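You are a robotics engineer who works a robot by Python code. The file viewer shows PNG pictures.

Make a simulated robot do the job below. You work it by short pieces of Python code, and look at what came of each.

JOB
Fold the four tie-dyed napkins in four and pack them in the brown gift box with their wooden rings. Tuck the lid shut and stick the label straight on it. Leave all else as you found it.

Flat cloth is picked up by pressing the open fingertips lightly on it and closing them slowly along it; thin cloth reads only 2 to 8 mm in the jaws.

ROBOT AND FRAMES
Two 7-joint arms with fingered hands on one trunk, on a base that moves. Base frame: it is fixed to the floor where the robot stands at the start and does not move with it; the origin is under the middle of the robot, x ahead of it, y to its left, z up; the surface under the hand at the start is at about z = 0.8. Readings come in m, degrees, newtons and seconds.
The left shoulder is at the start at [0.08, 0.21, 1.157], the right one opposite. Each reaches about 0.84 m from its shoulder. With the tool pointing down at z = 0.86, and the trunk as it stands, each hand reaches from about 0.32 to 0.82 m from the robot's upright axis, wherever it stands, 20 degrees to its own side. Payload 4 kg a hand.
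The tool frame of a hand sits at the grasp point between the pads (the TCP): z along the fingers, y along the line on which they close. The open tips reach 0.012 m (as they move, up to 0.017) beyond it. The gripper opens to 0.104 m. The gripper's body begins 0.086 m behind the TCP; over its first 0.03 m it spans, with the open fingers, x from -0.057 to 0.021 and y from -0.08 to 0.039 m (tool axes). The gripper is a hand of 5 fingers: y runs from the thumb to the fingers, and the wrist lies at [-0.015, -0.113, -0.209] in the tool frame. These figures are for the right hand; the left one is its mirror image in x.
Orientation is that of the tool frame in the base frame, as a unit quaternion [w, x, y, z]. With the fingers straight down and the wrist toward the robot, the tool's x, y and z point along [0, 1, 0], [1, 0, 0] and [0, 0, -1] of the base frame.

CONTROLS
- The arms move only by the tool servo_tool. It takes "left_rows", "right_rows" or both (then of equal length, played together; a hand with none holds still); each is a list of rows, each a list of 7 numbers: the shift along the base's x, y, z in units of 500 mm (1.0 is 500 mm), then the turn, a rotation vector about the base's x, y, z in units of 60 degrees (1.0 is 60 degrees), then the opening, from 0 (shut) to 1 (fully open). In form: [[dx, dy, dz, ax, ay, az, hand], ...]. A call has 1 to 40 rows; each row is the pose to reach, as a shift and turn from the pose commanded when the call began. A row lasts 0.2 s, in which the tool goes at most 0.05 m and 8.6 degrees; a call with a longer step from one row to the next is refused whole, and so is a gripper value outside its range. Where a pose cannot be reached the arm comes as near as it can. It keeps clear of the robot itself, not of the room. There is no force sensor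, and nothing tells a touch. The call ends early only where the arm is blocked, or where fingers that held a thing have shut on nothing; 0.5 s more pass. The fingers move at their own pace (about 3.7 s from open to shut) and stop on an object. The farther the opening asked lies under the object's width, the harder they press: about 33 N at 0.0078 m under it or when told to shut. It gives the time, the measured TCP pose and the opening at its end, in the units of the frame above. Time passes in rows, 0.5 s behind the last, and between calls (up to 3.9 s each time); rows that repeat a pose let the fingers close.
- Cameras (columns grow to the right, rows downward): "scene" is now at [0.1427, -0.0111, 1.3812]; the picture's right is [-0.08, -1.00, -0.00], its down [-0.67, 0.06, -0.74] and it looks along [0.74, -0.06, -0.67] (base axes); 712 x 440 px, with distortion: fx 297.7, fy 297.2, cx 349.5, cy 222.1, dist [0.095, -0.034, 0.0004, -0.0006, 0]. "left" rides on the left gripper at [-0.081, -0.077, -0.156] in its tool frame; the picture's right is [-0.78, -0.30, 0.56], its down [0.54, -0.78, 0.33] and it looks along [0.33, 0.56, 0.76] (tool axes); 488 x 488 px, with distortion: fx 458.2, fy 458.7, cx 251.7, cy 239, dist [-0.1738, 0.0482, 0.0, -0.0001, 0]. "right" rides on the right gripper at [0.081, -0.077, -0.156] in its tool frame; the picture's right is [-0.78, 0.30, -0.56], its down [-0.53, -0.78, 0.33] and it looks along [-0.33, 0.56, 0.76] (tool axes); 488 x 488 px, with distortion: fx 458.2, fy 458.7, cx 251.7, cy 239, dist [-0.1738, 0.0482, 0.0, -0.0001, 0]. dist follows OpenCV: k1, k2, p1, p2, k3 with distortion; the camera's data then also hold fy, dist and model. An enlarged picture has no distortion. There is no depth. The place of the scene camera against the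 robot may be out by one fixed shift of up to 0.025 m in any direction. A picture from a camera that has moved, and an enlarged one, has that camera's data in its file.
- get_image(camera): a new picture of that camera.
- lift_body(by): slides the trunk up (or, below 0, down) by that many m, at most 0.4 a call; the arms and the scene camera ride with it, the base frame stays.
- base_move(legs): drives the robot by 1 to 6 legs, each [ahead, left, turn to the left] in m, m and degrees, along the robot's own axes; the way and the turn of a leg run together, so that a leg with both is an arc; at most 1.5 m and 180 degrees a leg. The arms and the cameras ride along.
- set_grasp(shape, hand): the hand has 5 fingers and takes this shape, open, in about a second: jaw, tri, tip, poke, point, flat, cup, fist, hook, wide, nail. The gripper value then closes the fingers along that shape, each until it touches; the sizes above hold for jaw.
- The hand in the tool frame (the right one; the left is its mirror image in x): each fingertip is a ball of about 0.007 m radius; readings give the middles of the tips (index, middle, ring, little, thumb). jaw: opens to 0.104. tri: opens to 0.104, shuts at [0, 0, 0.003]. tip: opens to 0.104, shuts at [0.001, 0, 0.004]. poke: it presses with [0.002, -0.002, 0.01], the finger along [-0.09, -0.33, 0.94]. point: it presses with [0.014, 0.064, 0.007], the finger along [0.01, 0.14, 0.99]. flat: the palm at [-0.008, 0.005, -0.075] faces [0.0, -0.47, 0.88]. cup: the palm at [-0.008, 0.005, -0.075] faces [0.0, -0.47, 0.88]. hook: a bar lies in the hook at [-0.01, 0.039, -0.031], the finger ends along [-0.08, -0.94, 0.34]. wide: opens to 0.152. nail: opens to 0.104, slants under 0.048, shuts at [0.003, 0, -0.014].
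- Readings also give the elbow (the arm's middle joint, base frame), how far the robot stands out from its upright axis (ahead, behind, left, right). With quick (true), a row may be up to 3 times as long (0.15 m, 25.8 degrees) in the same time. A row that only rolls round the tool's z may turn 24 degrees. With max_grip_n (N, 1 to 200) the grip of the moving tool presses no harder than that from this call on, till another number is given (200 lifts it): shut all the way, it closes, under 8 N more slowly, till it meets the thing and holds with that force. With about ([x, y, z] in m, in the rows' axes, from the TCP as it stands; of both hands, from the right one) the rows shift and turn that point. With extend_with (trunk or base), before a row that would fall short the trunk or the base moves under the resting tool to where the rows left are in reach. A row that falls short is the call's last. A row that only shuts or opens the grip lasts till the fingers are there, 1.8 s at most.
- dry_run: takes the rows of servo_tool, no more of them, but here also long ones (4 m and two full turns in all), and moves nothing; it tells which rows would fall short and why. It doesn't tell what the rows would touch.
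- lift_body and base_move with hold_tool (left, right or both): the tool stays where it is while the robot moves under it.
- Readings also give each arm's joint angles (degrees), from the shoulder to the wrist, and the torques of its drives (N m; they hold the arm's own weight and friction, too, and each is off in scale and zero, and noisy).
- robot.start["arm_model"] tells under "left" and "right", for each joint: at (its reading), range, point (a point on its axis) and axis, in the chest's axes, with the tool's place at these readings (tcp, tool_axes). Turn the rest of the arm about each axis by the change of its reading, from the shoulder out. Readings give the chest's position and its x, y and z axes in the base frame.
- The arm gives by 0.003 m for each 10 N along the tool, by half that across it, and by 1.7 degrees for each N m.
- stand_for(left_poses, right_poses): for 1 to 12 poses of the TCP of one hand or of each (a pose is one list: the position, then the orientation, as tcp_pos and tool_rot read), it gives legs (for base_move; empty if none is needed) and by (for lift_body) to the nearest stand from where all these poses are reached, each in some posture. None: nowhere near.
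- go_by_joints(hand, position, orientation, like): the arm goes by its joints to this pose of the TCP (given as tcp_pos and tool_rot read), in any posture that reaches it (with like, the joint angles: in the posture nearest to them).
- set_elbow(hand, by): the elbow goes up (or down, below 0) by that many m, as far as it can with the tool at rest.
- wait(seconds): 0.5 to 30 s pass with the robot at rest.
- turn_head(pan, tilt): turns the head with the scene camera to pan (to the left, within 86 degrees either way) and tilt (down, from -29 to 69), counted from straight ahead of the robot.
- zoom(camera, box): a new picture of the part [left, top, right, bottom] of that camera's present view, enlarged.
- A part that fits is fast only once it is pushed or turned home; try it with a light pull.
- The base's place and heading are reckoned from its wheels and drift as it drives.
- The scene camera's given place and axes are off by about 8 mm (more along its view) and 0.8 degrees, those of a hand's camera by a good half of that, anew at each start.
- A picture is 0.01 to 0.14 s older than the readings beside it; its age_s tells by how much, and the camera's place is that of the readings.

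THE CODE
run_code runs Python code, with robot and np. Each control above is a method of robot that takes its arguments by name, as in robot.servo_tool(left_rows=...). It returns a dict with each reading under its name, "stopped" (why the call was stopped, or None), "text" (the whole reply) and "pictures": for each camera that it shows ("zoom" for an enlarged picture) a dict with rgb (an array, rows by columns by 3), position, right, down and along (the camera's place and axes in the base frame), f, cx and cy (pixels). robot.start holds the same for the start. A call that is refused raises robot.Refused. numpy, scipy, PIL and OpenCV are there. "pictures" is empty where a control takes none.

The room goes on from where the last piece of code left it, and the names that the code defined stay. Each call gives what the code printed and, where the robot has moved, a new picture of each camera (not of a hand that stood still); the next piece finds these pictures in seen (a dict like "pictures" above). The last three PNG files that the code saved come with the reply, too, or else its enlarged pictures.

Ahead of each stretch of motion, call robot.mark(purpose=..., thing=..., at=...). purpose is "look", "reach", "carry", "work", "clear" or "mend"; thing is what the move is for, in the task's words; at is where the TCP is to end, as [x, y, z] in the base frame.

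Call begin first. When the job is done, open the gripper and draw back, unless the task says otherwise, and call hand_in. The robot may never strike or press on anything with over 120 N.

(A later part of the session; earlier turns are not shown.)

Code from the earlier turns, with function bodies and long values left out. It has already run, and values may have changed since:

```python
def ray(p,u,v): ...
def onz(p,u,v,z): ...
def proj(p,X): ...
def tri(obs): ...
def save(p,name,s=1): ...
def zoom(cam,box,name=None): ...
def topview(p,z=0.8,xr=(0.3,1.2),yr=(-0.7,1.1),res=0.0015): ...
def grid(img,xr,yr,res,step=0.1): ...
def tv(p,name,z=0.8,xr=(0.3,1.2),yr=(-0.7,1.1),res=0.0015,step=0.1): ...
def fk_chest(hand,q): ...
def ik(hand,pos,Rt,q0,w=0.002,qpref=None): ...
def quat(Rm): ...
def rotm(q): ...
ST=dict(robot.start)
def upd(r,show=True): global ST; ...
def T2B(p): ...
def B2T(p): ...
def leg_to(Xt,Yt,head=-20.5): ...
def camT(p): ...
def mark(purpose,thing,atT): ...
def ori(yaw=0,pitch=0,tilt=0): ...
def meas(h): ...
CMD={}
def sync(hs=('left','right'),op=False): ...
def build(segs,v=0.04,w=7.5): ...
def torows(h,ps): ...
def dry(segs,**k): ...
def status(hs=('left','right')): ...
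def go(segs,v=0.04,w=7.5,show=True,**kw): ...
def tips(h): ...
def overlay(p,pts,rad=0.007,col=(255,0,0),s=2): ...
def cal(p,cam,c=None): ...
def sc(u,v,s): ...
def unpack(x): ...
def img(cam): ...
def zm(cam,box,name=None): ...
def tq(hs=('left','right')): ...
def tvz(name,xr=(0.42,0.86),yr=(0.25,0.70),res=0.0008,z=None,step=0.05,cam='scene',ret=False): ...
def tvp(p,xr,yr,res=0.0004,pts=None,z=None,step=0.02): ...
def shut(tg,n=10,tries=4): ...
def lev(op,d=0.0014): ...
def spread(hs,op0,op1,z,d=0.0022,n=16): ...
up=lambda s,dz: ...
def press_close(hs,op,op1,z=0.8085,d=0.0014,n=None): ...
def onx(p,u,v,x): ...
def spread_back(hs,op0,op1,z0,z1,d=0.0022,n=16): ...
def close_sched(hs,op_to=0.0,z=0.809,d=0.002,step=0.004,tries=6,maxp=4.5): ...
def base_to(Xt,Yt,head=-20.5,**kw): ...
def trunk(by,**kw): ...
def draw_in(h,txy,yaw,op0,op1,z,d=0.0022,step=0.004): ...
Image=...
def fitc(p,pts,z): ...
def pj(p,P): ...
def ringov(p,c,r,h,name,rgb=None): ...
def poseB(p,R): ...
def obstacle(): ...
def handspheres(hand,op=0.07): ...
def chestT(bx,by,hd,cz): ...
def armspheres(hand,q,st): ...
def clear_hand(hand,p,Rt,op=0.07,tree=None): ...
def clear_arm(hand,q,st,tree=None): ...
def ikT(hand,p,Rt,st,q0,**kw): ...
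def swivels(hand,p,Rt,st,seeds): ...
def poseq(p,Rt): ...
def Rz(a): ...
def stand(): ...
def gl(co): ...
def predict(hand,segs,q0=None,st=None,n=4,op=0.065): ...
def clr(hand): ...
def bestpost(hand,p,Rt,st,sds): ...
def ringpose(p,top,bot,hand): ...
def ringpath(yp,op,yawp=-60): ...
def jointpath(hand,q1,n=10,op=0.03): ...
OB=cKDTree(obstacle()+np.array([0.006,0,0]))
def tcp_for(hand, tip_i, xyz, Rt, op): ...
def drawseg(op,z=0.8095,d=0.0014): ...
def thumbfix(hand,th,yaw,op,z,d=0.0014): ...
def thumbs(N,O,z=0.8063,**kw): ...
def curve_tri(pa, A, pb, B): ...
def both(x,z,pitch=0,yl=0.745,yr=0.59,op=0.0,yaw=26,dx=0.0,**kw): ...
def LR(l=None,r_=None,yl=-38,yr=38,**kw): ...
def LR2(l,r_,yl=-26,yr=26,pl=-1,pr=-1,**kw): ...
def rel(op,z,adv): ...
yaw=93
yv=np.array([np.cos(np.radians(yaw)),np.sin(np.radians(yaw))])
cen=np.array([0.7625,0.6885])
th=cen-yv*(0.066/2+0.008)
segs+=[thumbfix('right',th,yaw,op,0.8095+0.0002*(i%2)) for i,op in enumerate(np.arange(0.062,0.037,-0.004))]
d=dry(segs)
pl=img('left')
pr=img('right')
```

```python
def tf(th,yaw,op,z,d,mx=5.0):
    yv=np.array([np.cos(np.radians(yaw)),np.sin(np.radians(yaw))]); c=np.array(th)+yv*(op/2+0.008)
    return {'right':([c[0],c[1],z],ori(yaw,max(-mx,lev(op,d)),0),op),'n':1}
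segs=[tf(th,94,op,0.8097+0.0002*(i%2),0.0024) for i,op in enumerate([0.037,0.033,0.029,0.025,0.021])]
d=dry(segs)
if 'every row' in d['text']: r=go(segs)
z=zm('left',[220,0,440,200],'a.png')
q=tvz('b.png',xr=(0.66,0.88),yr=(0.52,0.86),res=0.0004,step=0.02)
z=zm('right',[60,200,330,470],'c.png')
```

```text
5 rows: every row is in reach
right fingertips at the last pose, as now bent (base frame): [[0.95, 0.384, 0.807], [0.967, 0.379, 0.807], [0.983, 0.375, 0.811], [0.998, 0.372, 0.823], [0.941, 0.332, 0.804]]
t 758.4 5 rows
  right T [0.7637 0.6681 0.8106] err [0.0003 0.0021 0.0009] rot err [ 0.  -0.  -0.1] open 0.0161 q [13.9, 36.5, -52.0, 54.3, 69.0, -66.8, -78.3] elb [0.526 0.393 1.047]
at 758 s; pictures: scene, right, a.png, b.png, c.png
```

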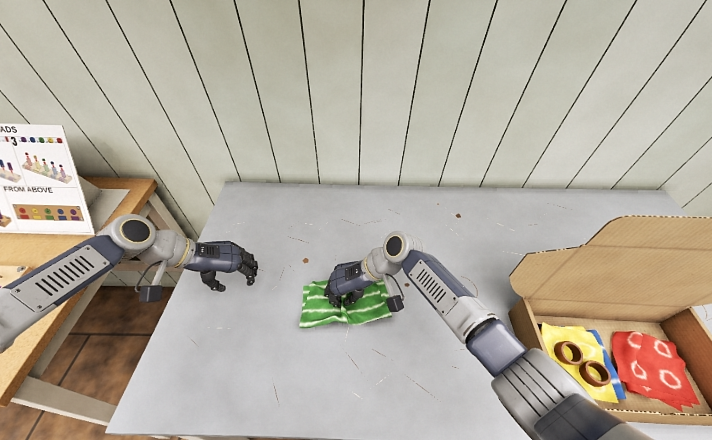

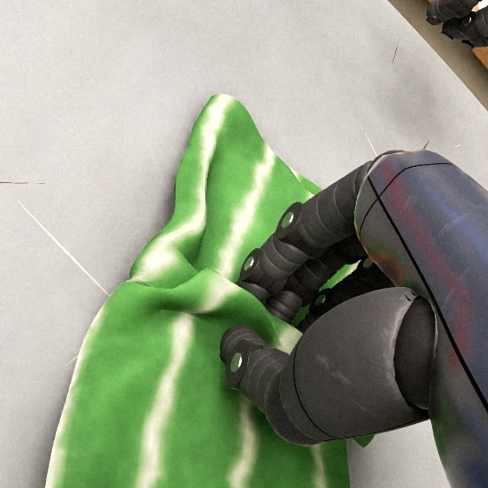

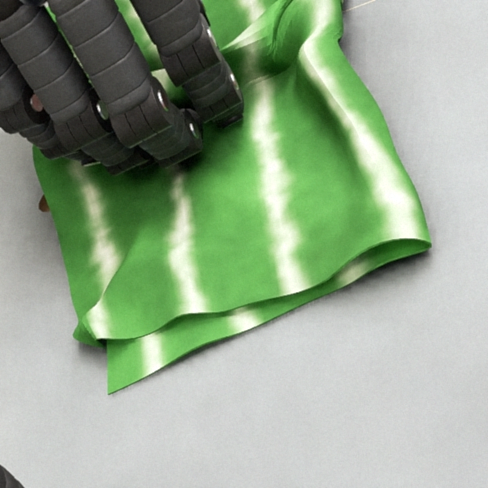

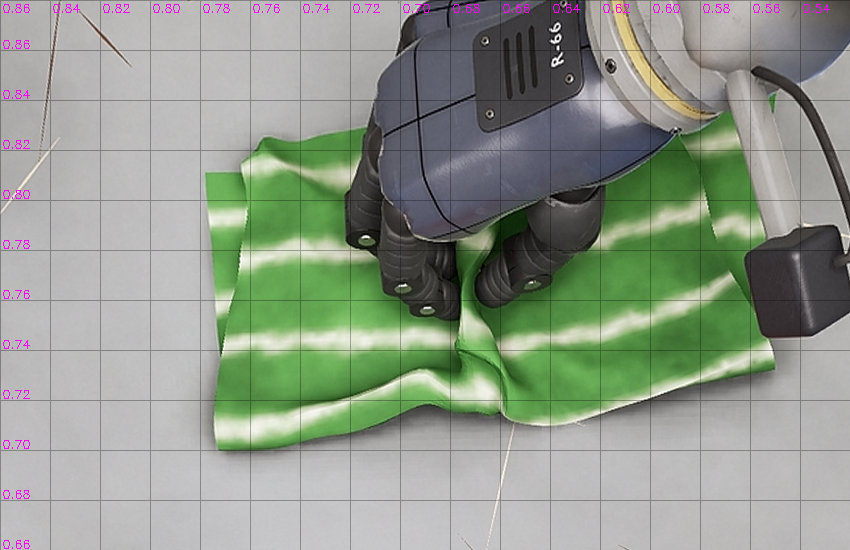

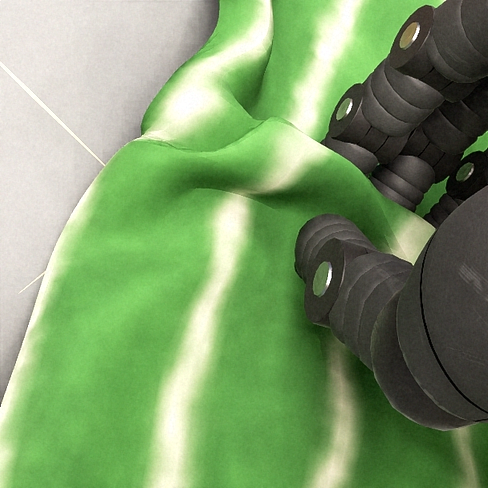

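```python
c=np.array(CMD['right'][0][:2])
segs=[dict(right=([c[0],c[1],0.8102],ori(94,-3.2,0),0.012),n=1),
      dict(right=([c[0],c[1],0.8106],ori(94,-2.6,0),0.006),n=2),
      dict(right=([c[0],c[1],0.8112],ori(94,-2.0,0),0.0),n=2),
      dict(right=(None,None,0.0),n=1)]
d=dry(segs)
if 'every row' in d['text']: r=go(segs,max_grip_n=12)
z=zm('left',[220,0,440,200],'a.png')
q=tvz('b.png',xr=(0.66,0.88),yr=(0.52,0.86),res=0.0004,step=0.02)
z=zm('right',[60,200,330,470],'c.png')
```

```text
6 rows: every row is in reach
right fingertips at the last pose, as now bent (base frame): [[0.946, 0.369, 0.808], [0.963, 0.367, 0.808], [0.978, 0.359, 0.811], [0.992, 0.356, 0.823], [0.946, 0.352, 0.811]]
t 760.2 6 rows
  right T [0.7647 0.6678 0.8118] err [0.0013 0.0018 0.0006] rot err [ 0.2  0.1 -0.2] open 0.0082 q [13.4, 37.1, -52.6, 54.7, 67.5, -66.9, -76.1] elb [0.528 0.394 1.049]
at 760 s; pictures: scene, right, a.png, b.png, c.png
```

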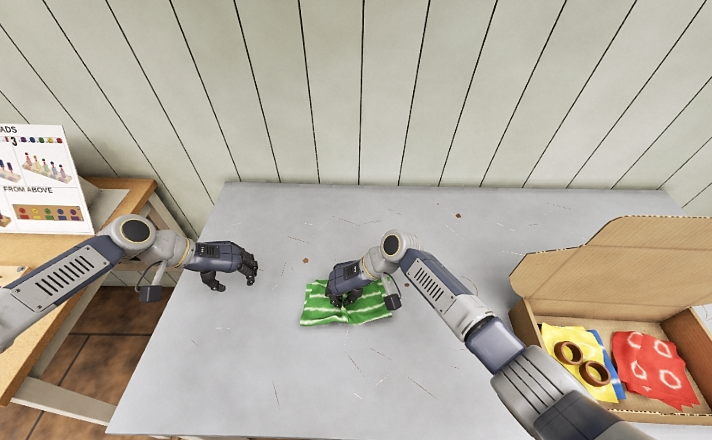

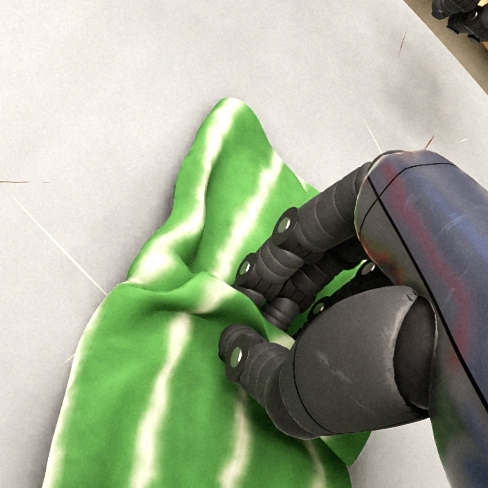

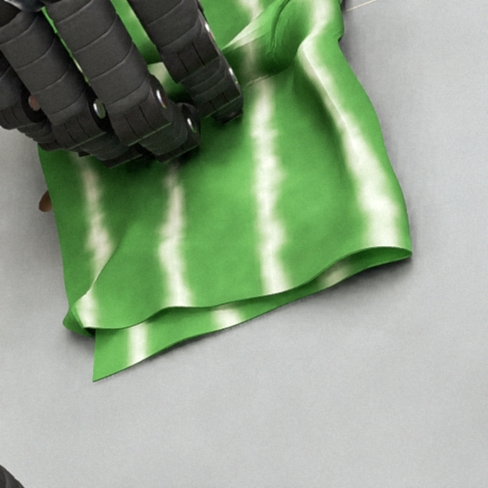

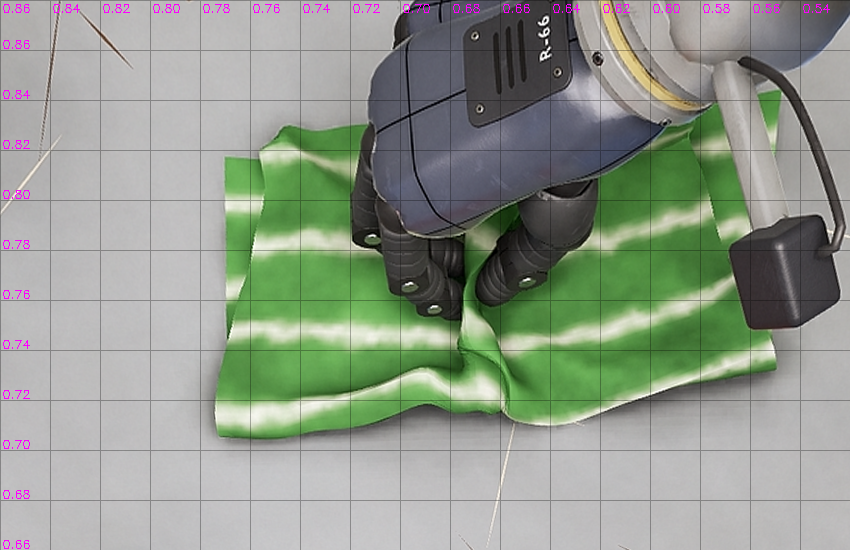

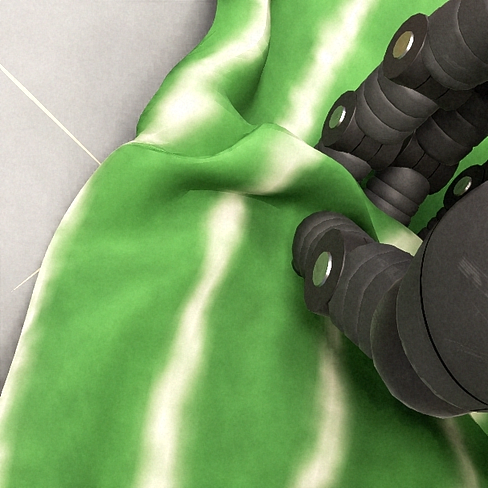

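```python
mark('work','green napkin: second fold',[0.762,0.667,0.95])
segs=[dict(right=([c[0],c[1],0.82],ori(94,-1.5,0),0.0),n=2),
      dict(right=([c[0],c[1],0.86],ori(93,-1,0),0.0),n=4)]
d=dry(segs)
if 'every row' in d['text']: r=go(segs)
z=zm('left',[200,0,460,230],'a.png')
z=zm('scene',[285,245,425,345],'b.png')
```

```text
6 rows: every row is in reach
right fingertips at the last pose, as now bent (base frame): [[0.946, 0.368, 0.857], [0.962, 0.362, 0.857], [0.978, 0.355, 0.86], [0.992, 0.351, 0.872], [0.945, 0.353, 0.858]]
t 761.9 6 rows
  right T [0.7638 0.6663 0.8594] err [ 0.0005  0.0003 -0.0006] rot err [-0.   0.3 -0.2] open 0.0078 q [16.5, 38.9, -54.4, 64.1, 65.2, -72.2, -66.7] elb [0.533 0.382 1.054]
at 762 s; pictures: scene, right, a.png, b.png
```

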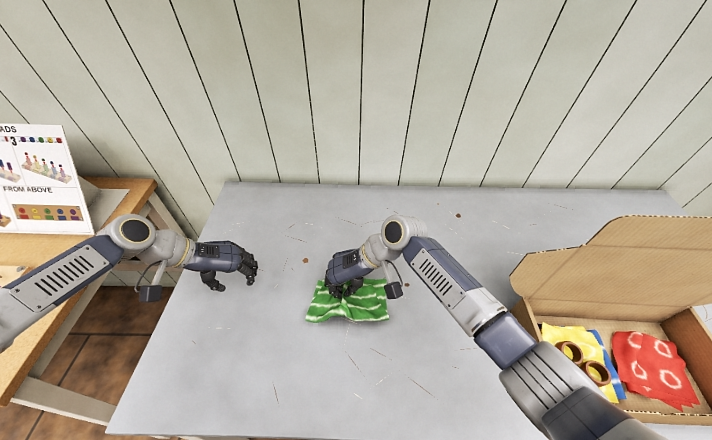

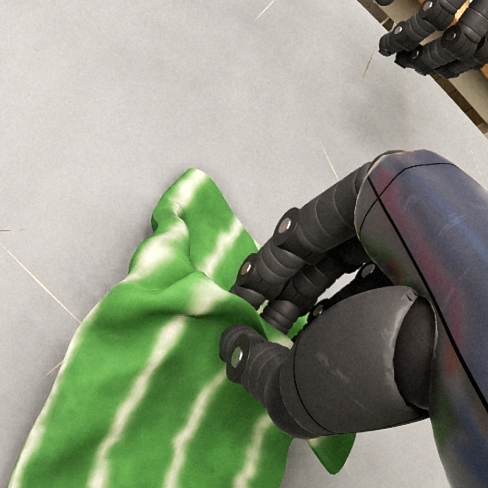

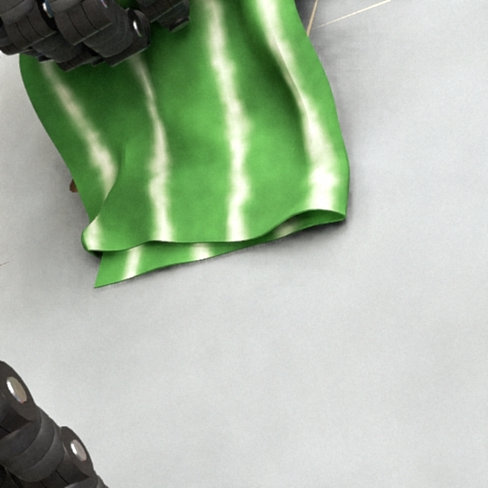

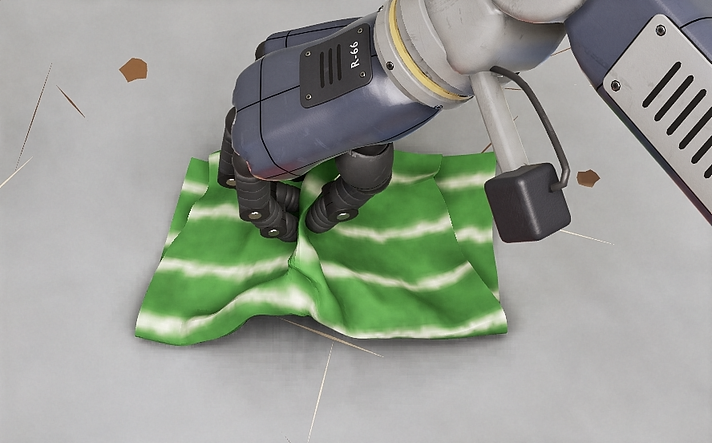

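```python
segs=[dict(right=([0.755,0.66,0.955],ori(92,-1,0),0.0),left=([0.745,0.90,0.975],ori(-70,-1,0),0.045),n=7)]
d=dry(segs)
if 'every row' in d['text']: r=go(segs)
z=zm('left',[200,0,488,260],'a.png')
z=zm('scene',[285,225,425,345],'b.png')
```

```text
7 rows: every row is in reach
left fingertips at the last pose, as now bent (base frame): [[1.006, 0.552, 0.972], [1.023, 0.552, 0.972], [1.039, 0.552, 0.976], [1.055, 0.549, 0.988], [1.012, 0.613, 0.971]]
right fingertips at the last pose, as now bent (base frame): [[0.936, 0.366, 0.952], [0.952, 0.359, 0.952], [0.967, 0.351, 0.955], [0.982, 0.347, 0.967], [0.936, 0.35, 0.953]]
t 763.8 7 rows
  left T [0.7445 0.9004 0.9751] err [-0.0005  0.0004  0.0001] rot err [-0.2 -0.1 -0.3] open 0.045 q [66.6, 75.9, -98.6, 87.2, 109.3, -58.1, -60.9] elb [0.447 1.143 1.226]
  right T [0.7552 0.6614 0.9541] err [ 0.0002  0.0014 -0.0009] rot err [-0.1  0.3 -0.1] open 0.0078 q [19.7, 43.6, -53.3, 78.3, 65.8, -82.6, -53.8] elb [0.547 0.367 1.07 ]
at 764 s; pictures: scene, right, left, a.png, b.png
```

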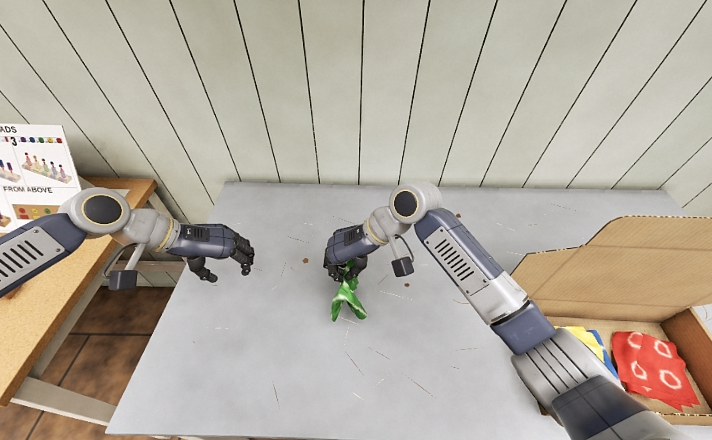

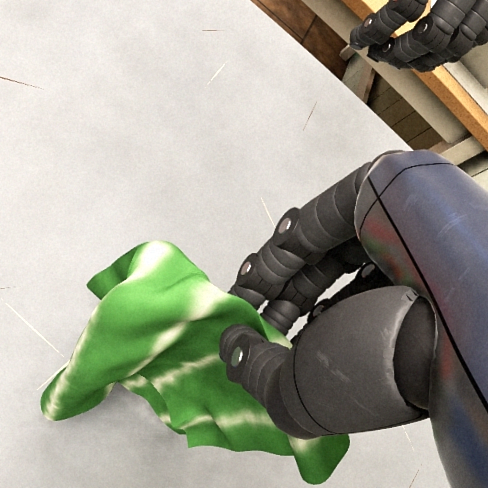

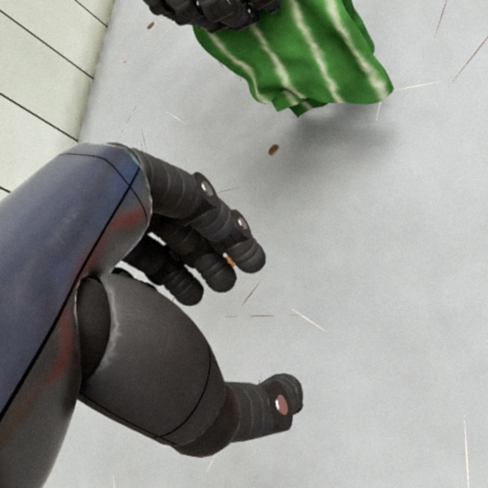

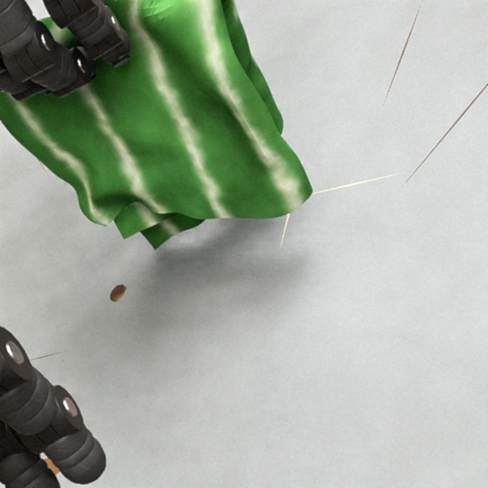

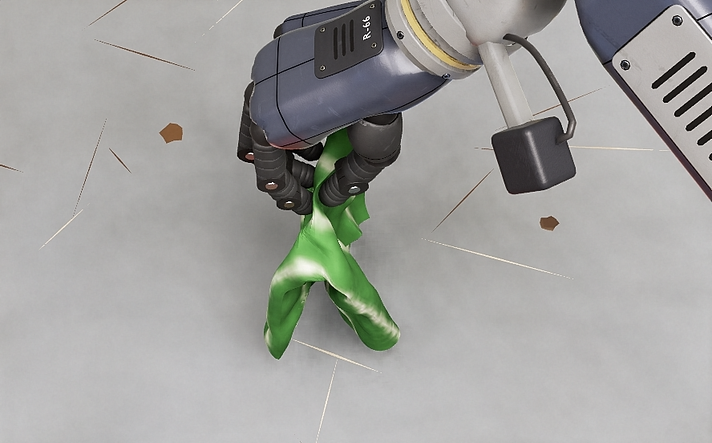

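```python
print(stand())
print(OB.data.min(0),OB.data.max(0),len(OB.data))
```

```text
(np.float64(0.28016738611138453), np.float64(0.6521136141498001), 1.6000000000000014, 1.2956)
[ 0.546 -0.13   0.8  ] [0.748 0.332 1.172] 6192
at 764 s; pictures: none, as the robot has not moved
```

```python
st0=stand()
pR=np.array([0.755,0.57,1.0]); q1,e1,e2=ikT('right',pR,ori(90,-1,0),st0,np.array(ST['right_joint angles'],float)); print(np.round(q1),e1)
pL=np.array([0.73,0.90,0.99]); qL,e1,e2=ikT('left',pL,ori(-70,-1,0),st0,np.array(ST['left_joint angles'],float)); print(np.round(qL),e1)
print('now',clear_arm('right',q1,st0)[:2])
def drivecheck(way,qs,ch):
    for a,b in zip(way[:-1],way[1:]):
        for t in np.linspace(0,1,5):
            s=tuple(np.array(a)+(np.array(b)-np.array(a))*t)+(ch,); o=[]
            for h,q in qs.items():
                pc,Rc=chestT(*s); p,Rm,pts=fk_chest(h,q); p=Rc@p+pc; Rm=Rc@Rm
                o+=[h,np.round(p,3),round(clear_hand(h,p,Rm,0.04)[0],3),round(clear_arm(h,q,s)[0],3)]
            print(np.round(s[:3],2),*o)
drivecheck([(0.28,0.652,1.6),(0.14,0.55,0),(0.12,0.18,0)],{'right':q1,'left':qL},1.345)
st1=(0.12,0.18,0,1.345); q=q1
for p,pit in (((0.642,0.0,1.03),-1),((0.642,-0.025,0.935),-1),((0.642,0.02,0.89),-4),((0.642,0.08,0.83),-8),((0.642,0.05,0.823),-3)):
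    q,e1,e2=ikT('right',p,ori(90,pit,0),st1,q); print(p,np.round(q),round(e1,4),np.round(clear_hand('right',p,ori(90,pit,0),0.01),3),np.round(clear_arm('right',q,st1)[:2],3))
```

```text
[ 33.  44. -50.  86.  70. -94. -56.] 6.017345859511917e-08
[ 69.  78. -98.  91. 109. -59. -59.] 1.942252711614928e-08
now (np.float64(0.08146172441674258), np.float64(0.21007412716905038))
[0.28 0.65 1.6 ] right [0.755 0.57  1.049] 0.17 0.112 left [0.73  0.9   1.039] 0.522 0.614
[0.25 0.63 1.2 ] right [0.719 0.541 1.049] 0.145 0.113 left [0.697 0.871 1.039] 0.495 0.588
[0.21 0.6  0.8 ] right [0.684 0.512 1.049] 0.127 0.114 left [0.663 0.843 1.039] 0.471 0.564
[0.18 0.58 0.4 ] right [0.648 0.484 1.049] 0.116 0.119 left [0.63  0.814 1.039] 0.45 0.543
[0.14 0.55 0.  ] right [0.612 0.455 1.049] 0.121 0.126 left [0.597 0.785 1.039] 0.432 0.524
[0.14 0.55 0.  ] right [0.612 0.455 1.049] 0.121 0.126 left [0.597 0.785 1.039] 0.432 0.524
[0.14 0.46 0.  ] right [0.607 0.362 1.049] 0.088 0.094 left [0.592 0.693 1.039] 0.346 0.44
[0.13 0.36 0.  ] right [0.602 0.27  1.049] 0.086 0.096 left [0.587 0.6   1.039] 0.261 0.36
[0.12 0.27 0.  ] right [0.597 0.177 1.049] 0.091 0.101 left [0.582 0.508 1.039] 0.182 0.287
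[0.12 0.18 0.  ] right [0.592 0.085 1.049] 0.096 0.106 left [0.577 0.415 1.039] 0.123 0.226
(0.642, 0.0, 1.03) [ 36.  51. -47.  68.  74. -96. -74.] 0.0 [0.045 0.218] [0.054 0.283]
(0.642, -0.025, 0.935) [ 37.  46. -49.  56.  71. -88. -89.] 0.0 [0.039 0.123] [0.052 0.246]
(0.642, 0.02, 0.89) [ 31.  42. -49.  50.  72. -81. -92.] 0.0 [0.045 0.077] [0.049 0.197]
(0.642, 0.08, 0.83) [  20.   41.  -46.   35.   78.  -71. -100.] 0.0 [0.045 0.016] [0.048 0.131]
(0.642, 0.05, 0.823) [ 22.  42. -48.  36.  74. -71. -99.] 0.0 [0.042 0.01 ] [0.046 0.131]
at 764 s; pictures: none, as the robot has not moved
```

```python
am=robot.start['arm_model']['right']
print(am if not isinstance(am,dict) else {k:(v if k!='joints' else [j['range'] for j in v]) for k,v in am.items()})
for st1 in ((0.16,0.16,0,1.32),(0.16,0.12,0,1.345),(0.14,0.14,0,1.33)):
    q=q1; print(st1)
    for p,pit in (((0.642,0.0,1.03),-1),((0.642,-0.025,0.935),-1),((0.642,0.08,0.83),-8),((0.642,0.05,0.823),-3)):
        q,e1,e2=ikT('right',p,ori(90,pit,0),st1,q); print(p,np.round(q),round(e1,4),np.round(clear_hand('right',p,ori(90,pit,0),0.01),3),np.round(clear_arm('right',q,st1)[:2],3))
```

```text
{'at': [72.58, 49.22, -66.2, 125.64, 42.86, -96.63, 26.27], 'range': [[-107.0, 107.0], [-66.0, 124.0], [-147.0, 147.0], [2.0, 147.0], [-164.0, 164.0], [-115.0, 115.0], [-172.0, 172.0]], 'point': [[0.0774, -0.2084, 0.0705], [0.0776, -0.2085, 0.0005], [0.0981, -0.2736, -0.0581], [0.127, -0.4259, -0.2012], [0.1736, -0.3722, -0.1337], [0.3042, -0.2824, -0.0052], [0.3466, -0.2826, -0.061]], 'axis': [[0.0021, -0.0013, -1.0], [-0.9541, -0.2994, -0.0016], [0.2281, -0.7233, -0.6518], [-0.2076, -0.6902, 0.6932], [0.6402, 0.44, 0.6297], [0.351, -0.8967, 0.2697], [0.6049, -0.0027, -0.7963]], 'slides': [False, False, False, False, False,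 False, False], 'tcp': [0.4185, -0.2681, -0.214], 'tool_axes': [[0.0015, 1.0, -0.0022], [1.0, -0.0015, 0.0039], [0.0039, -0.0023, -1.0]]}
(0.16, 0.16, 0, 1.32)
(0.642, 0.0, 1.03) [  39.   47.  -48.   81.   74. -100.  -66.] 0.0 [0.045 0.218] [0.054 0.244]
(0.642, -0.025, 0.935) [ 43.  40. -52.  72.  68. -93. -80.] 0.0 [0.039 0.123] [0.052 0.219]
(0.642, 0.08, 0.83) [ 29.  33. -52.  56.  72. -73. -89.] 0.0 [0.045 0.016] [0.048 0.131]
(0.642, 0.05, 0.823) [ 31.  33. -53.  56.  68. -74. -88.] 0.0 [0.042 0.01 ] [0.046 0.131]
(0.16, 0.12, 0, 1.345)
(0.642, 0.0, 1.03) [ 35.  44. -50.  81.  71. -94. -64.] 0.0 [0.045 0.218] [0.054 0.259]
(0.642, -0.025, 0.935) [ 39.  37. -53.  71.  66. -87. -78.] 0.0 [0.039 0.123] [0.052 0.237]
(0.642, 0.08, 0.83) [ 21.  33. -51.  50.  74. -66. -90.] 0.0 [0.045 0.016] [0.048 0.131]
(0.642, 0.05, 0.823) [ 24.  33. -53.  51.  69. -68. -88.] 0.0 [0.042 0.01 ] [0.046 0.131]
(0.14, 0.14, 0, 1.33)
(0.642, 0.0, 1.03) [ 34.  49. -48.  76.  73. -96. -66.] 0.0 [0.045 0.218] [0.054 0.26 ]
(0.642, -0.025, 0.935) [ 37.  42. -51.  66.  69. -89. -80.] 0.0 [0.039 0.123] [0.052 0.236]
(0.642, 0.08, 0.83) [ 21.  37. -49.  47.  75. -69. -91.] 0.0 [0.045 0.016] [0.048 0.131]
(0.642, 0.05, 0.823) [ 24.  37. -51.  48.  71. -71. -89.] 0.0 [0.042 0.01 ] [0.046 0.131]
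at 764 s; pictures: none, as the robot has not moved
```

```python
mark('carry','green napkin to the gift box',[0.63,0.01,1.04])
segs=[dict(right=([0.752,0.57,1.005],ori(91.5,-1,0),0.0),left=([0.72,0.91,0.99],ori(-65,-1,0),0.045),n=5)]
d=dry(segs)
if 'every row' in d['text']:
    r=go(segs)
    trunk(0.04)
    # two legs: back and a little right, then along the table
    l1=leg_to(0.16,0.55,-20.5)
    r=upd(robot.base_move(legs=[l1,[0.0,-0.44,0.0]]),False); sync()
    print(stand(),r['stopped']); status(); clr('right'); clr('left')
    p=img('scene'); Image.fromarray(p['rgb']).resize((1424,880)).save('a.png')
```

```text
5 rows: every row is in reach
left fingertips at the last pose, as now bent (base frame): [[0.988, 0.57, 0.987], [1.005, 0.571, 0.987], [1.021, 0.573, 0.991], [1.038, 0.571, 1.003], [0.99, 0.631, 0.986]]
right fingertips at the last pose, as now bent (base frame): [[0.902, 0.283, 1.002], [0.918, 0.276, 1.002], [0.933, 0.268, 1.005], [0.947, 0.263, 1.017], [0.902, 0.267, 1.003]]
t 765.6 5 rows
  left T [0.7195 0.9096 0.9901] err [-0.0005 -0.0004  0.0001] rot err [-0.2  0.1 -0.5] open 0.045 q [73.4, 77.6, -99.2, 95.0, 107.3, -56.3, -54.6] elb [0.413 1.154 1.234]
  right T [0.7527 0.5703 1.0044] err [ 0.0007  0.0003 -0.0006] rot err [ 0.   0.2 -0.2] open 0.0078 q [31.8, 45.1, -49.0, 85.7, 70.4, -95.6, -56.9] elb [0.531 0.329 1.075]
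chest z 1.3354 None
(np.float64(0.1556305599884086), np.float64(0.10857904400801448), 0.10000000000000142, 1.3354) None
  left T [0.6015 0.354  1.031 ] err [0. 0. 0.] rot err [0. 0. 0.] open 0.045 q [73.6, 78.7, -100.1, 95.7, 107.7, -54.9, -54.1] elb [0.3   0.609 1.28 ]
  right T [0.6276 0.0145 1.0437] err [0. 0. 0.] rot err [0. 0. 0.] open 0.0078 q [32.2, 45.5, -50.1, 85.8, 71.1, -95.0, -56.5] elb [ 0.402 -0.222  1.116]
right clear hand [0.059 0.231] arm [0.07  0.254]
left clear hand [0.079 0.218] arm [0.181 0.343]
at 770 s; pictures: scene, right, left, a.png
```

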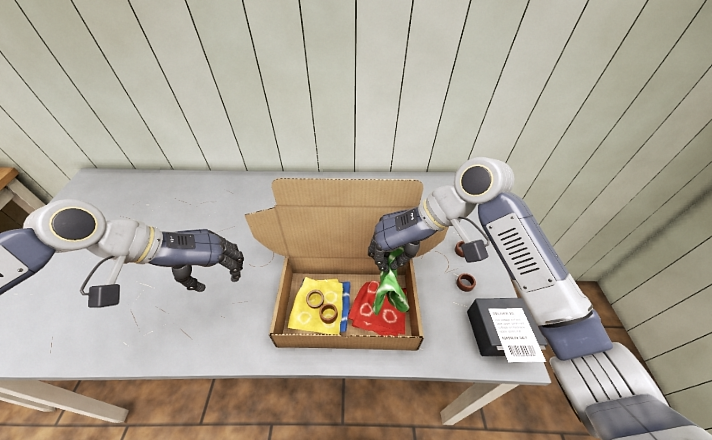

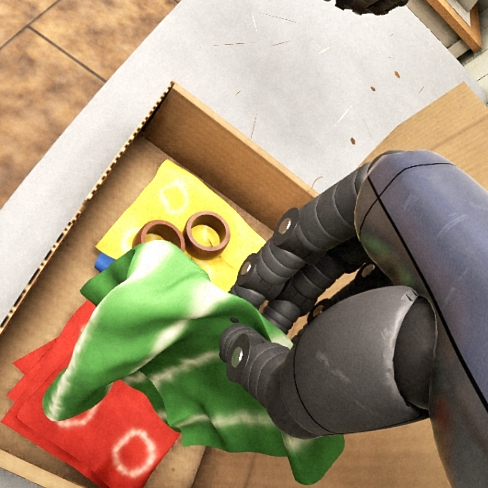

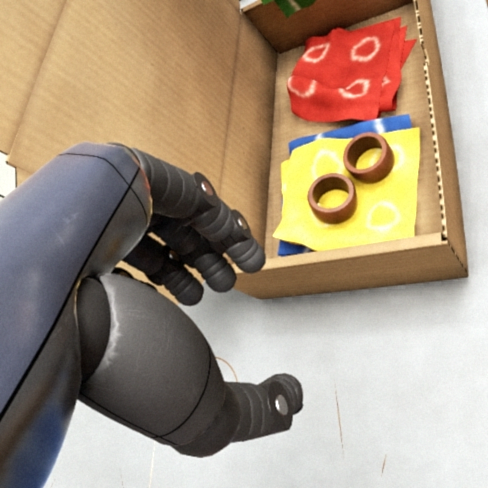

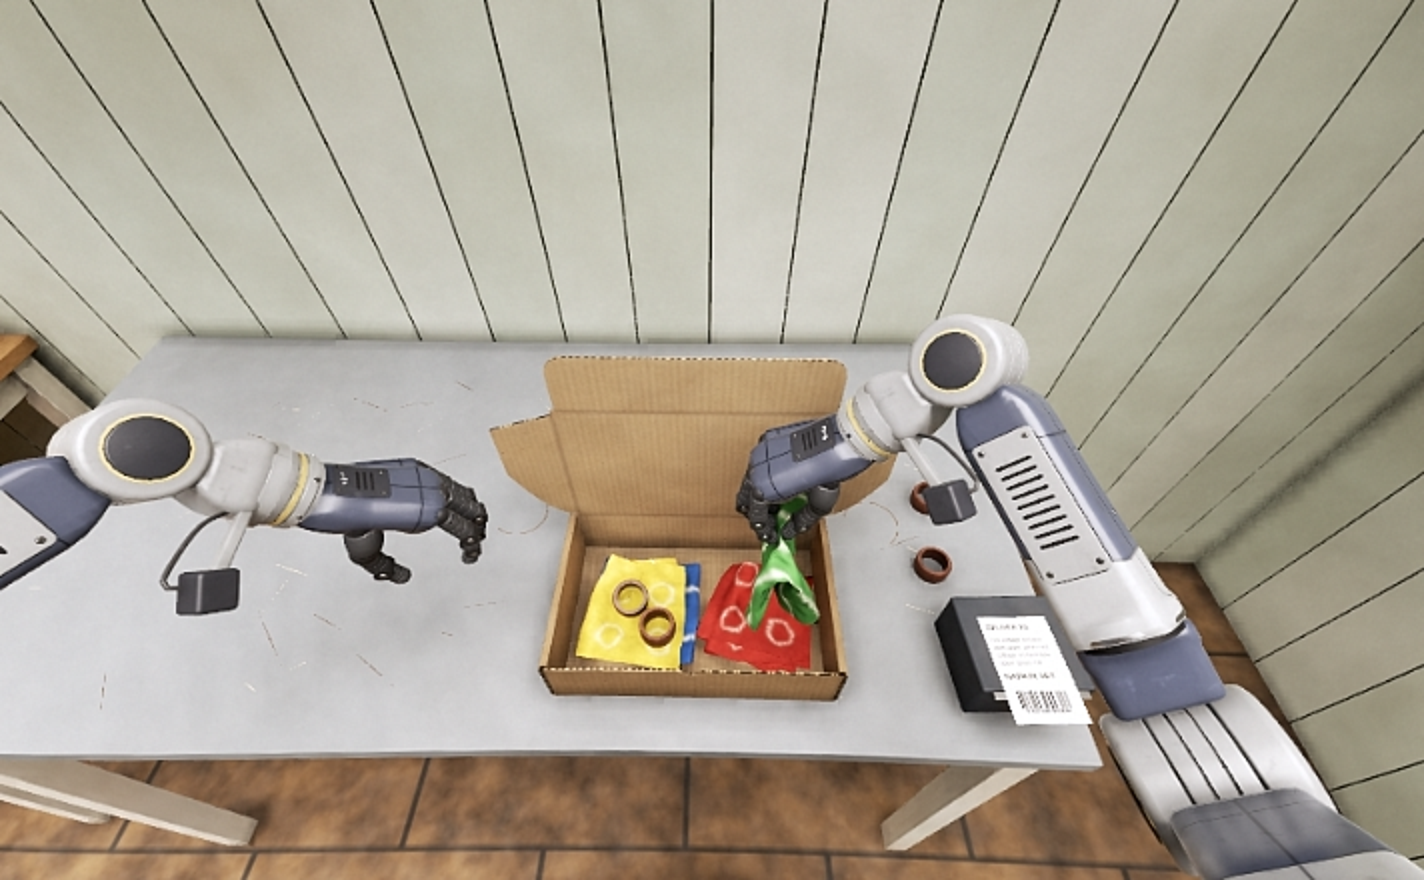

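```python
q=tvz('a.png',xr=(0.50,0.80),yr=(-0.12,0.32),res=0.0004,step=0.02,z=0.897)
q=tvz('b.png',xr=(0.50,0.80),yr=(-0.12,0.32),res=0.0004,step=0.02,z=0.810)
pl=img('left'); Image.fromarray(tvp(pl,(0.52,0.78),(-0.10,0.30),0.0004,z=0.810)).save('c.png')
```

```text
at 771 s; pictures: a.png, b.png, c.png
```

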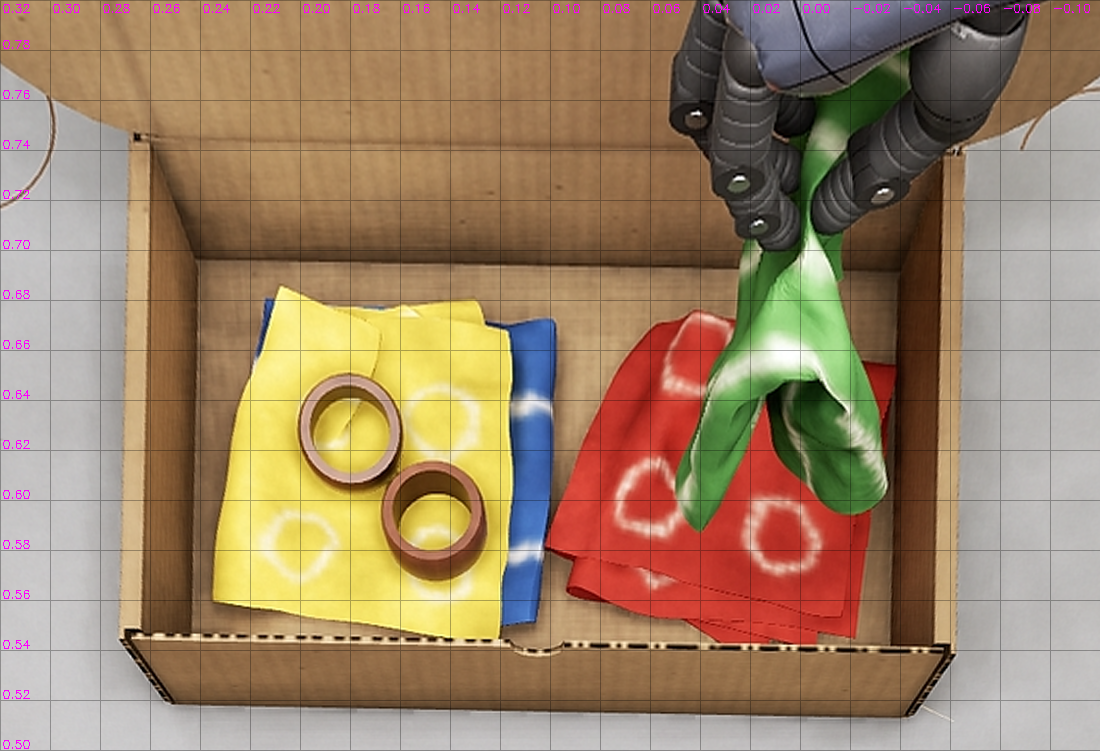

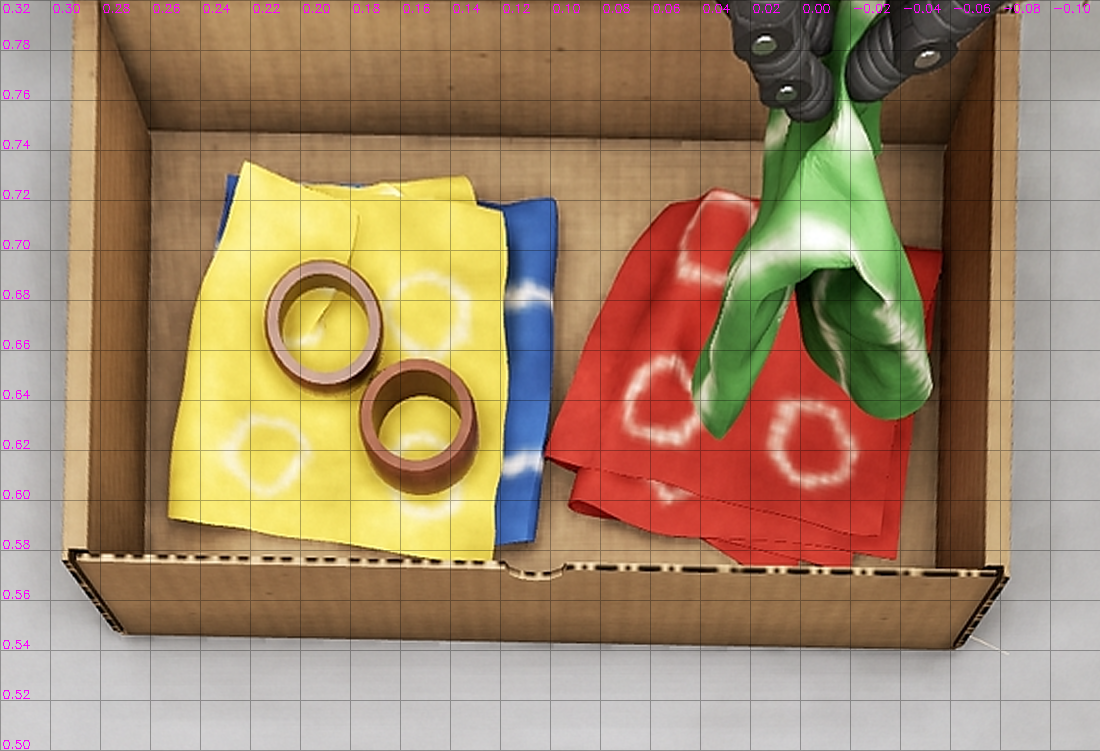

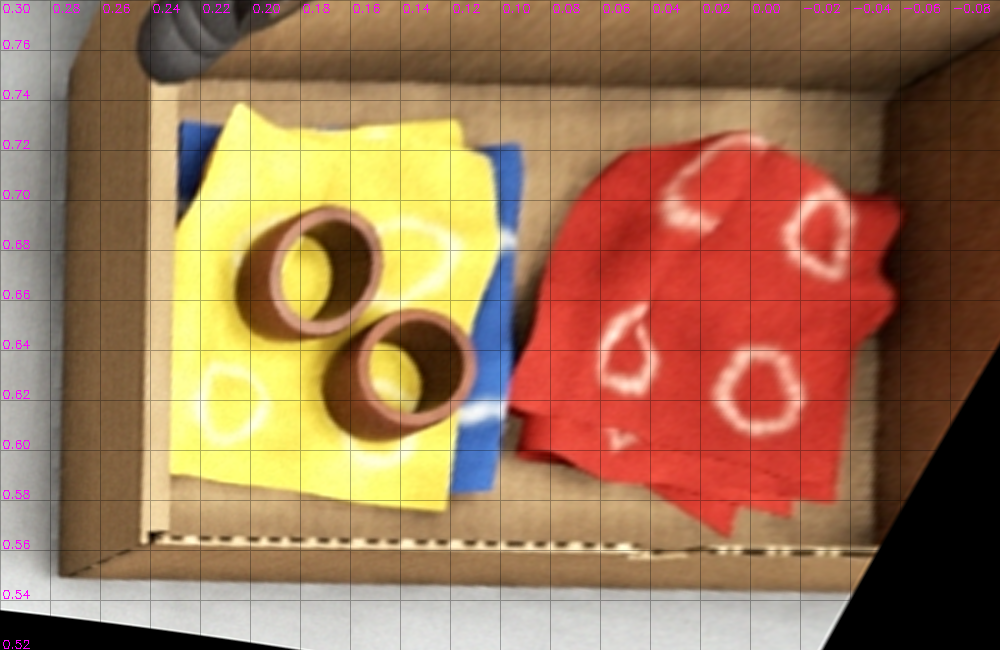

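```python
ps=img('scene'); pr=img('right')
for nm,a,b in (('A',(376.5,314),(88,286)),('B',(406,311.5),(47,417)),('top near',(389,283),(150,243))):
    print(nm,tri([(ps,*a),(pr,*b)]))
for nm,b in (('far1',(190,447)),('far2',(315,484)),('far3',(168,437))):
    print(nm,[np.round(onz(pr,*b,z),3) for z in (0.92,0.94,0.96)])
```

```text
A (array([0.5767, 0.0427, 0.9303]), [0.0008, 0.0008])
B (array([ 0.5974, -0.0291,  0.8953]), [0.0004, 0.0004])
top near (array([0.5793, 0.0254, 1.0531]), [0.0036, 0.0036])
far1 [array([ 0.681, -0.013,  0.92 ]), array([ 0.672, -0.016,  0.94 ]), array([ 0.662, -0.019,  0.96 ])]
far2 [array([ 0.786, -0.002,  0.92 ]), array([ 0.769, -0.006,  0.94 ]), array([ 0.752, -0.01 ,  0.96 ])]
far3 [array([ 0.665, -0.013,  0.92 ]), array([ 0.656, -0.016,  0.94 ]), array([ 0.648, -0.019,  0.96 ])]
at 771 s; pictures: none, as the robot has not moved
```

```python
mark('carry','green napkin onto the red one in the box',[0.65,0.088,0.83])
segs=[dict(right=([0.648,0.008,1.005],ori(89,-1,0),0.0),n=3),
      dict(right=([0.651,-0.012,0.972],ori(89,-1,0),0.0),n=2),
      dict(right=([0.651,-0.032,0.942],ori(89,-1,0),0.0),n=3)]
predict('right',segs,op=0.01)
d=dry(segs)
if 'every row' in d['text']: r=go(segs)
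z=zm('left',[200,0,460,200],'a.png')
z=zm('scene',[335,250,445,350],'b.png')
```

```text
[0.648 0.008 1.005] hand 0.04 arm 0.048 err 0.0 [ 32.  44. -51.  78.  69. -90. -63.]
[ 0.651 -0.012  0.972] hand 0.037 arm 0.048 err 0.0 [ 34.  42. -52.  74.  68. -89. -70.]
[ 0.651 -0.032  0.942] hand 0.037 arm 0.045 err 0.0 [ 36.  40. -52.  70.  68. -87. -76.]
8 rows: every row is in reach
right fingertips at the last pose, as now bent (base frame): [[0.597, -0.244, 0.94], [0.613, -0.251, 0.94], [0.627, -0.26, 0.943], [0.642, -0.265, 0.955], [0.596, -0.26, 0.942]]
t 774.0 8 rows
  right T [ 0.6508 -0.0286  0.9432] err [-0.0002  0.0034  0.0012] rot err [-0.2 -0.1  0.3] open 0.0078 q [35.8, 39.5, -51.2, 71.2, 66.7, -87.8, -75.3] elb [ 0.374 -0.219  1.096]
at 774 s; pictures: scene, right, a.png, b.png
```

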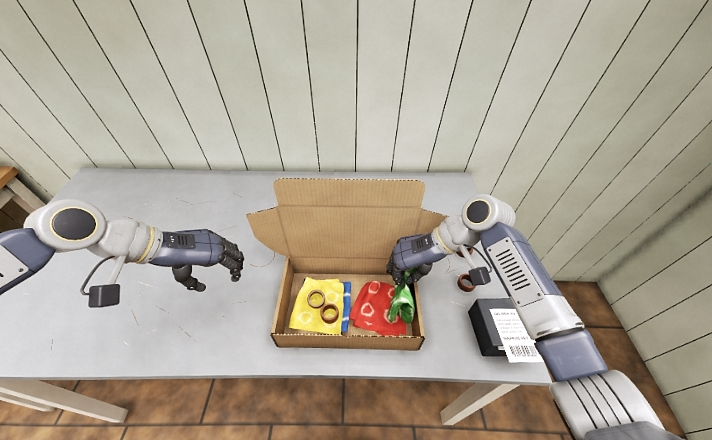

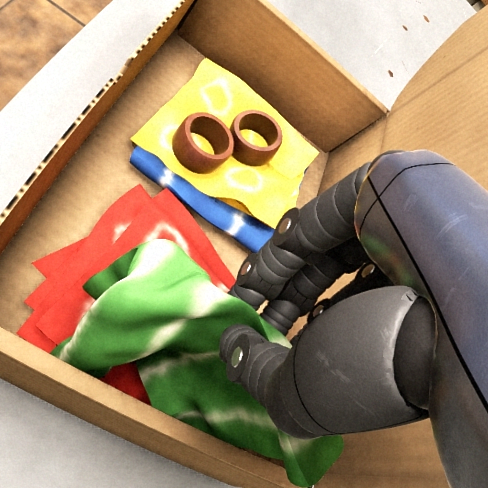

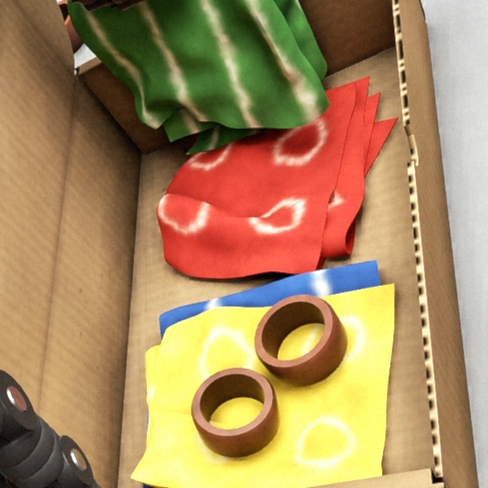

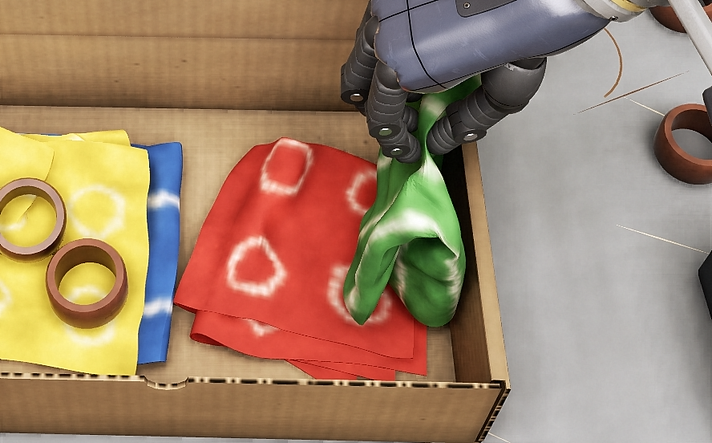

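```python
segs=[dict(right=([0.652,-0.026,0.922],ori(89,-1,0),0.0),n=2),
      dict(right=([0.652,0.005,0.902],ori(89,-3,0),0.0),n=3),
      dict(right=([0.652,0.042,0.876],ori(89,-5,0),0.0),n=3),
      dict(right=([0.652,0.070,0.852],ori(89,-7,0),0.0),n=3)]
predict('right',segs,op=0.01)
d=dry(segs)
if 'every row' in d['text']: r=go(segs)
z=zm('left',[200,0,460,200],'a.png')
z=zm('scene',[320,250,440,350],'b.png')
```

```text
[ 0.652 -0.026  0.922] hand 0.029 arm 0.042 err 0.0 [ 35.  38. -52.  67.  66. -85. -78.]
[0.652 0.005 0.902] hand 0.033 arm 0.042 err 0.0 [ 31.  37. -51.  65.  67. -80. -79.]
[0.652 0.042 0.876] hand 0.036 arm 0.04 err 0.0 [ 26.  36. -51.  60.  69. -74. -80.]
[0.652 0.07  0.852] hand 0.036 arm 0.04 err 0.0 [ 21.  35. -50.  54.  71. -69. -83.]
11 rows: every row is in reach
right fingertips at the last pose, as now bent (base frame): [[0.634, -0.148, 0.851], [0.649, -0.155, 0.851], [0.664, -0.165, 0.853], [0.678, -0.171, 0.865], [0.633, -0.164, 0.851]]
t 776.8 11 rows
  right T [0.6514 0.073  0.853 ] err [-0.0006  0.003   0.001 ] rot err [-0.6  0.1  0. ] open 0.0078 q [20.8, 35.1, -50.8, 55.1, 70.6, -69.0, -81.9] elb [ 0.383 -0.172  1.083]
at 777 s; pictures: scene, right, a.png, b.png
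```

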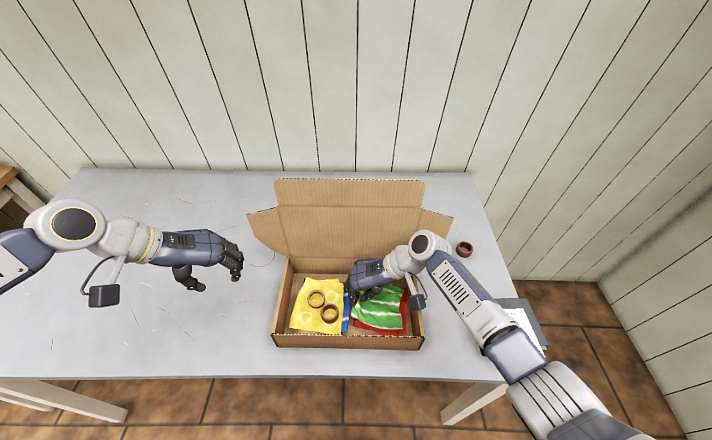

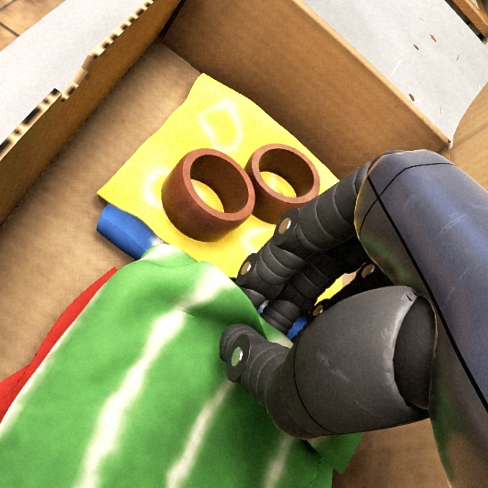

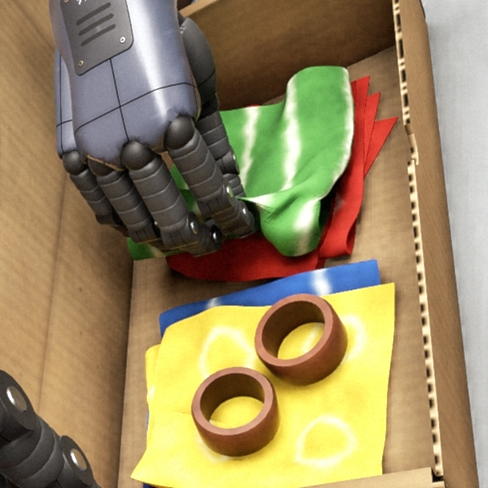

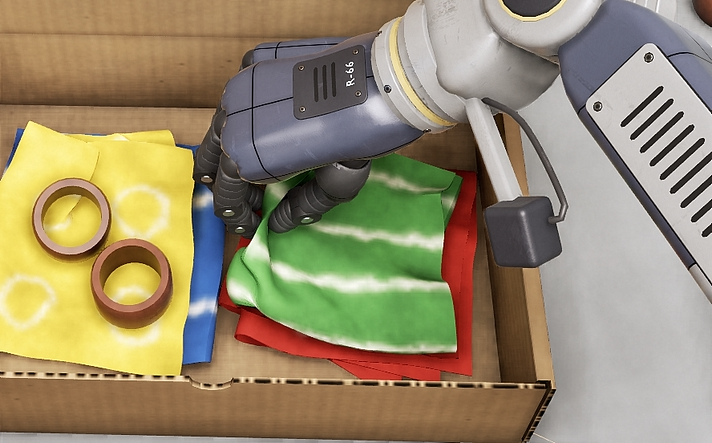

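```python
segs=[dict(right=([0.652,0.084,0.832],ori(89,-8,0),0.0),n=3)]
d=dry(segs)
if 'every row' in d['text']: r=go(segs)
z=zm('left',[200,0,460,200],'a.png')
z=zm('scene',[320,250,440,350],'b.png')
print(np.round(tips('right'),4))
```

```text
3 rows: every row is in reach
right fingertips at the last pose, as now bent (base frame): [[0.639, -0.135, 0.831], [0.654, -0.142, 0.831], [0.669, -0.152, 0.834], [0.683, -0.158, 0.846], [0.638, -0.151, 0.831]]
t 778.1 3 rows
  right T [0.6518 0.0872 0.8324] err [-0.0002  0.0032  0.0004] rot err [-0.5  0.   0. ] open 0.0078 q [17.1, 35.0, -49.5, 49.7, 73.0, -65.4, -85.6] elb [ 0.387 -0.162  1.082]
[[0.6465 0.0968 0.8295]
 [0.6627 0.0955 0.8299]
 [0.6798 0.0928 0.8324]
 [0.695  0.0915 0.8445]
 [0.6509 0.082  0.8304]]
at 778 s; pictures: scene, right, a.png, b.png
```

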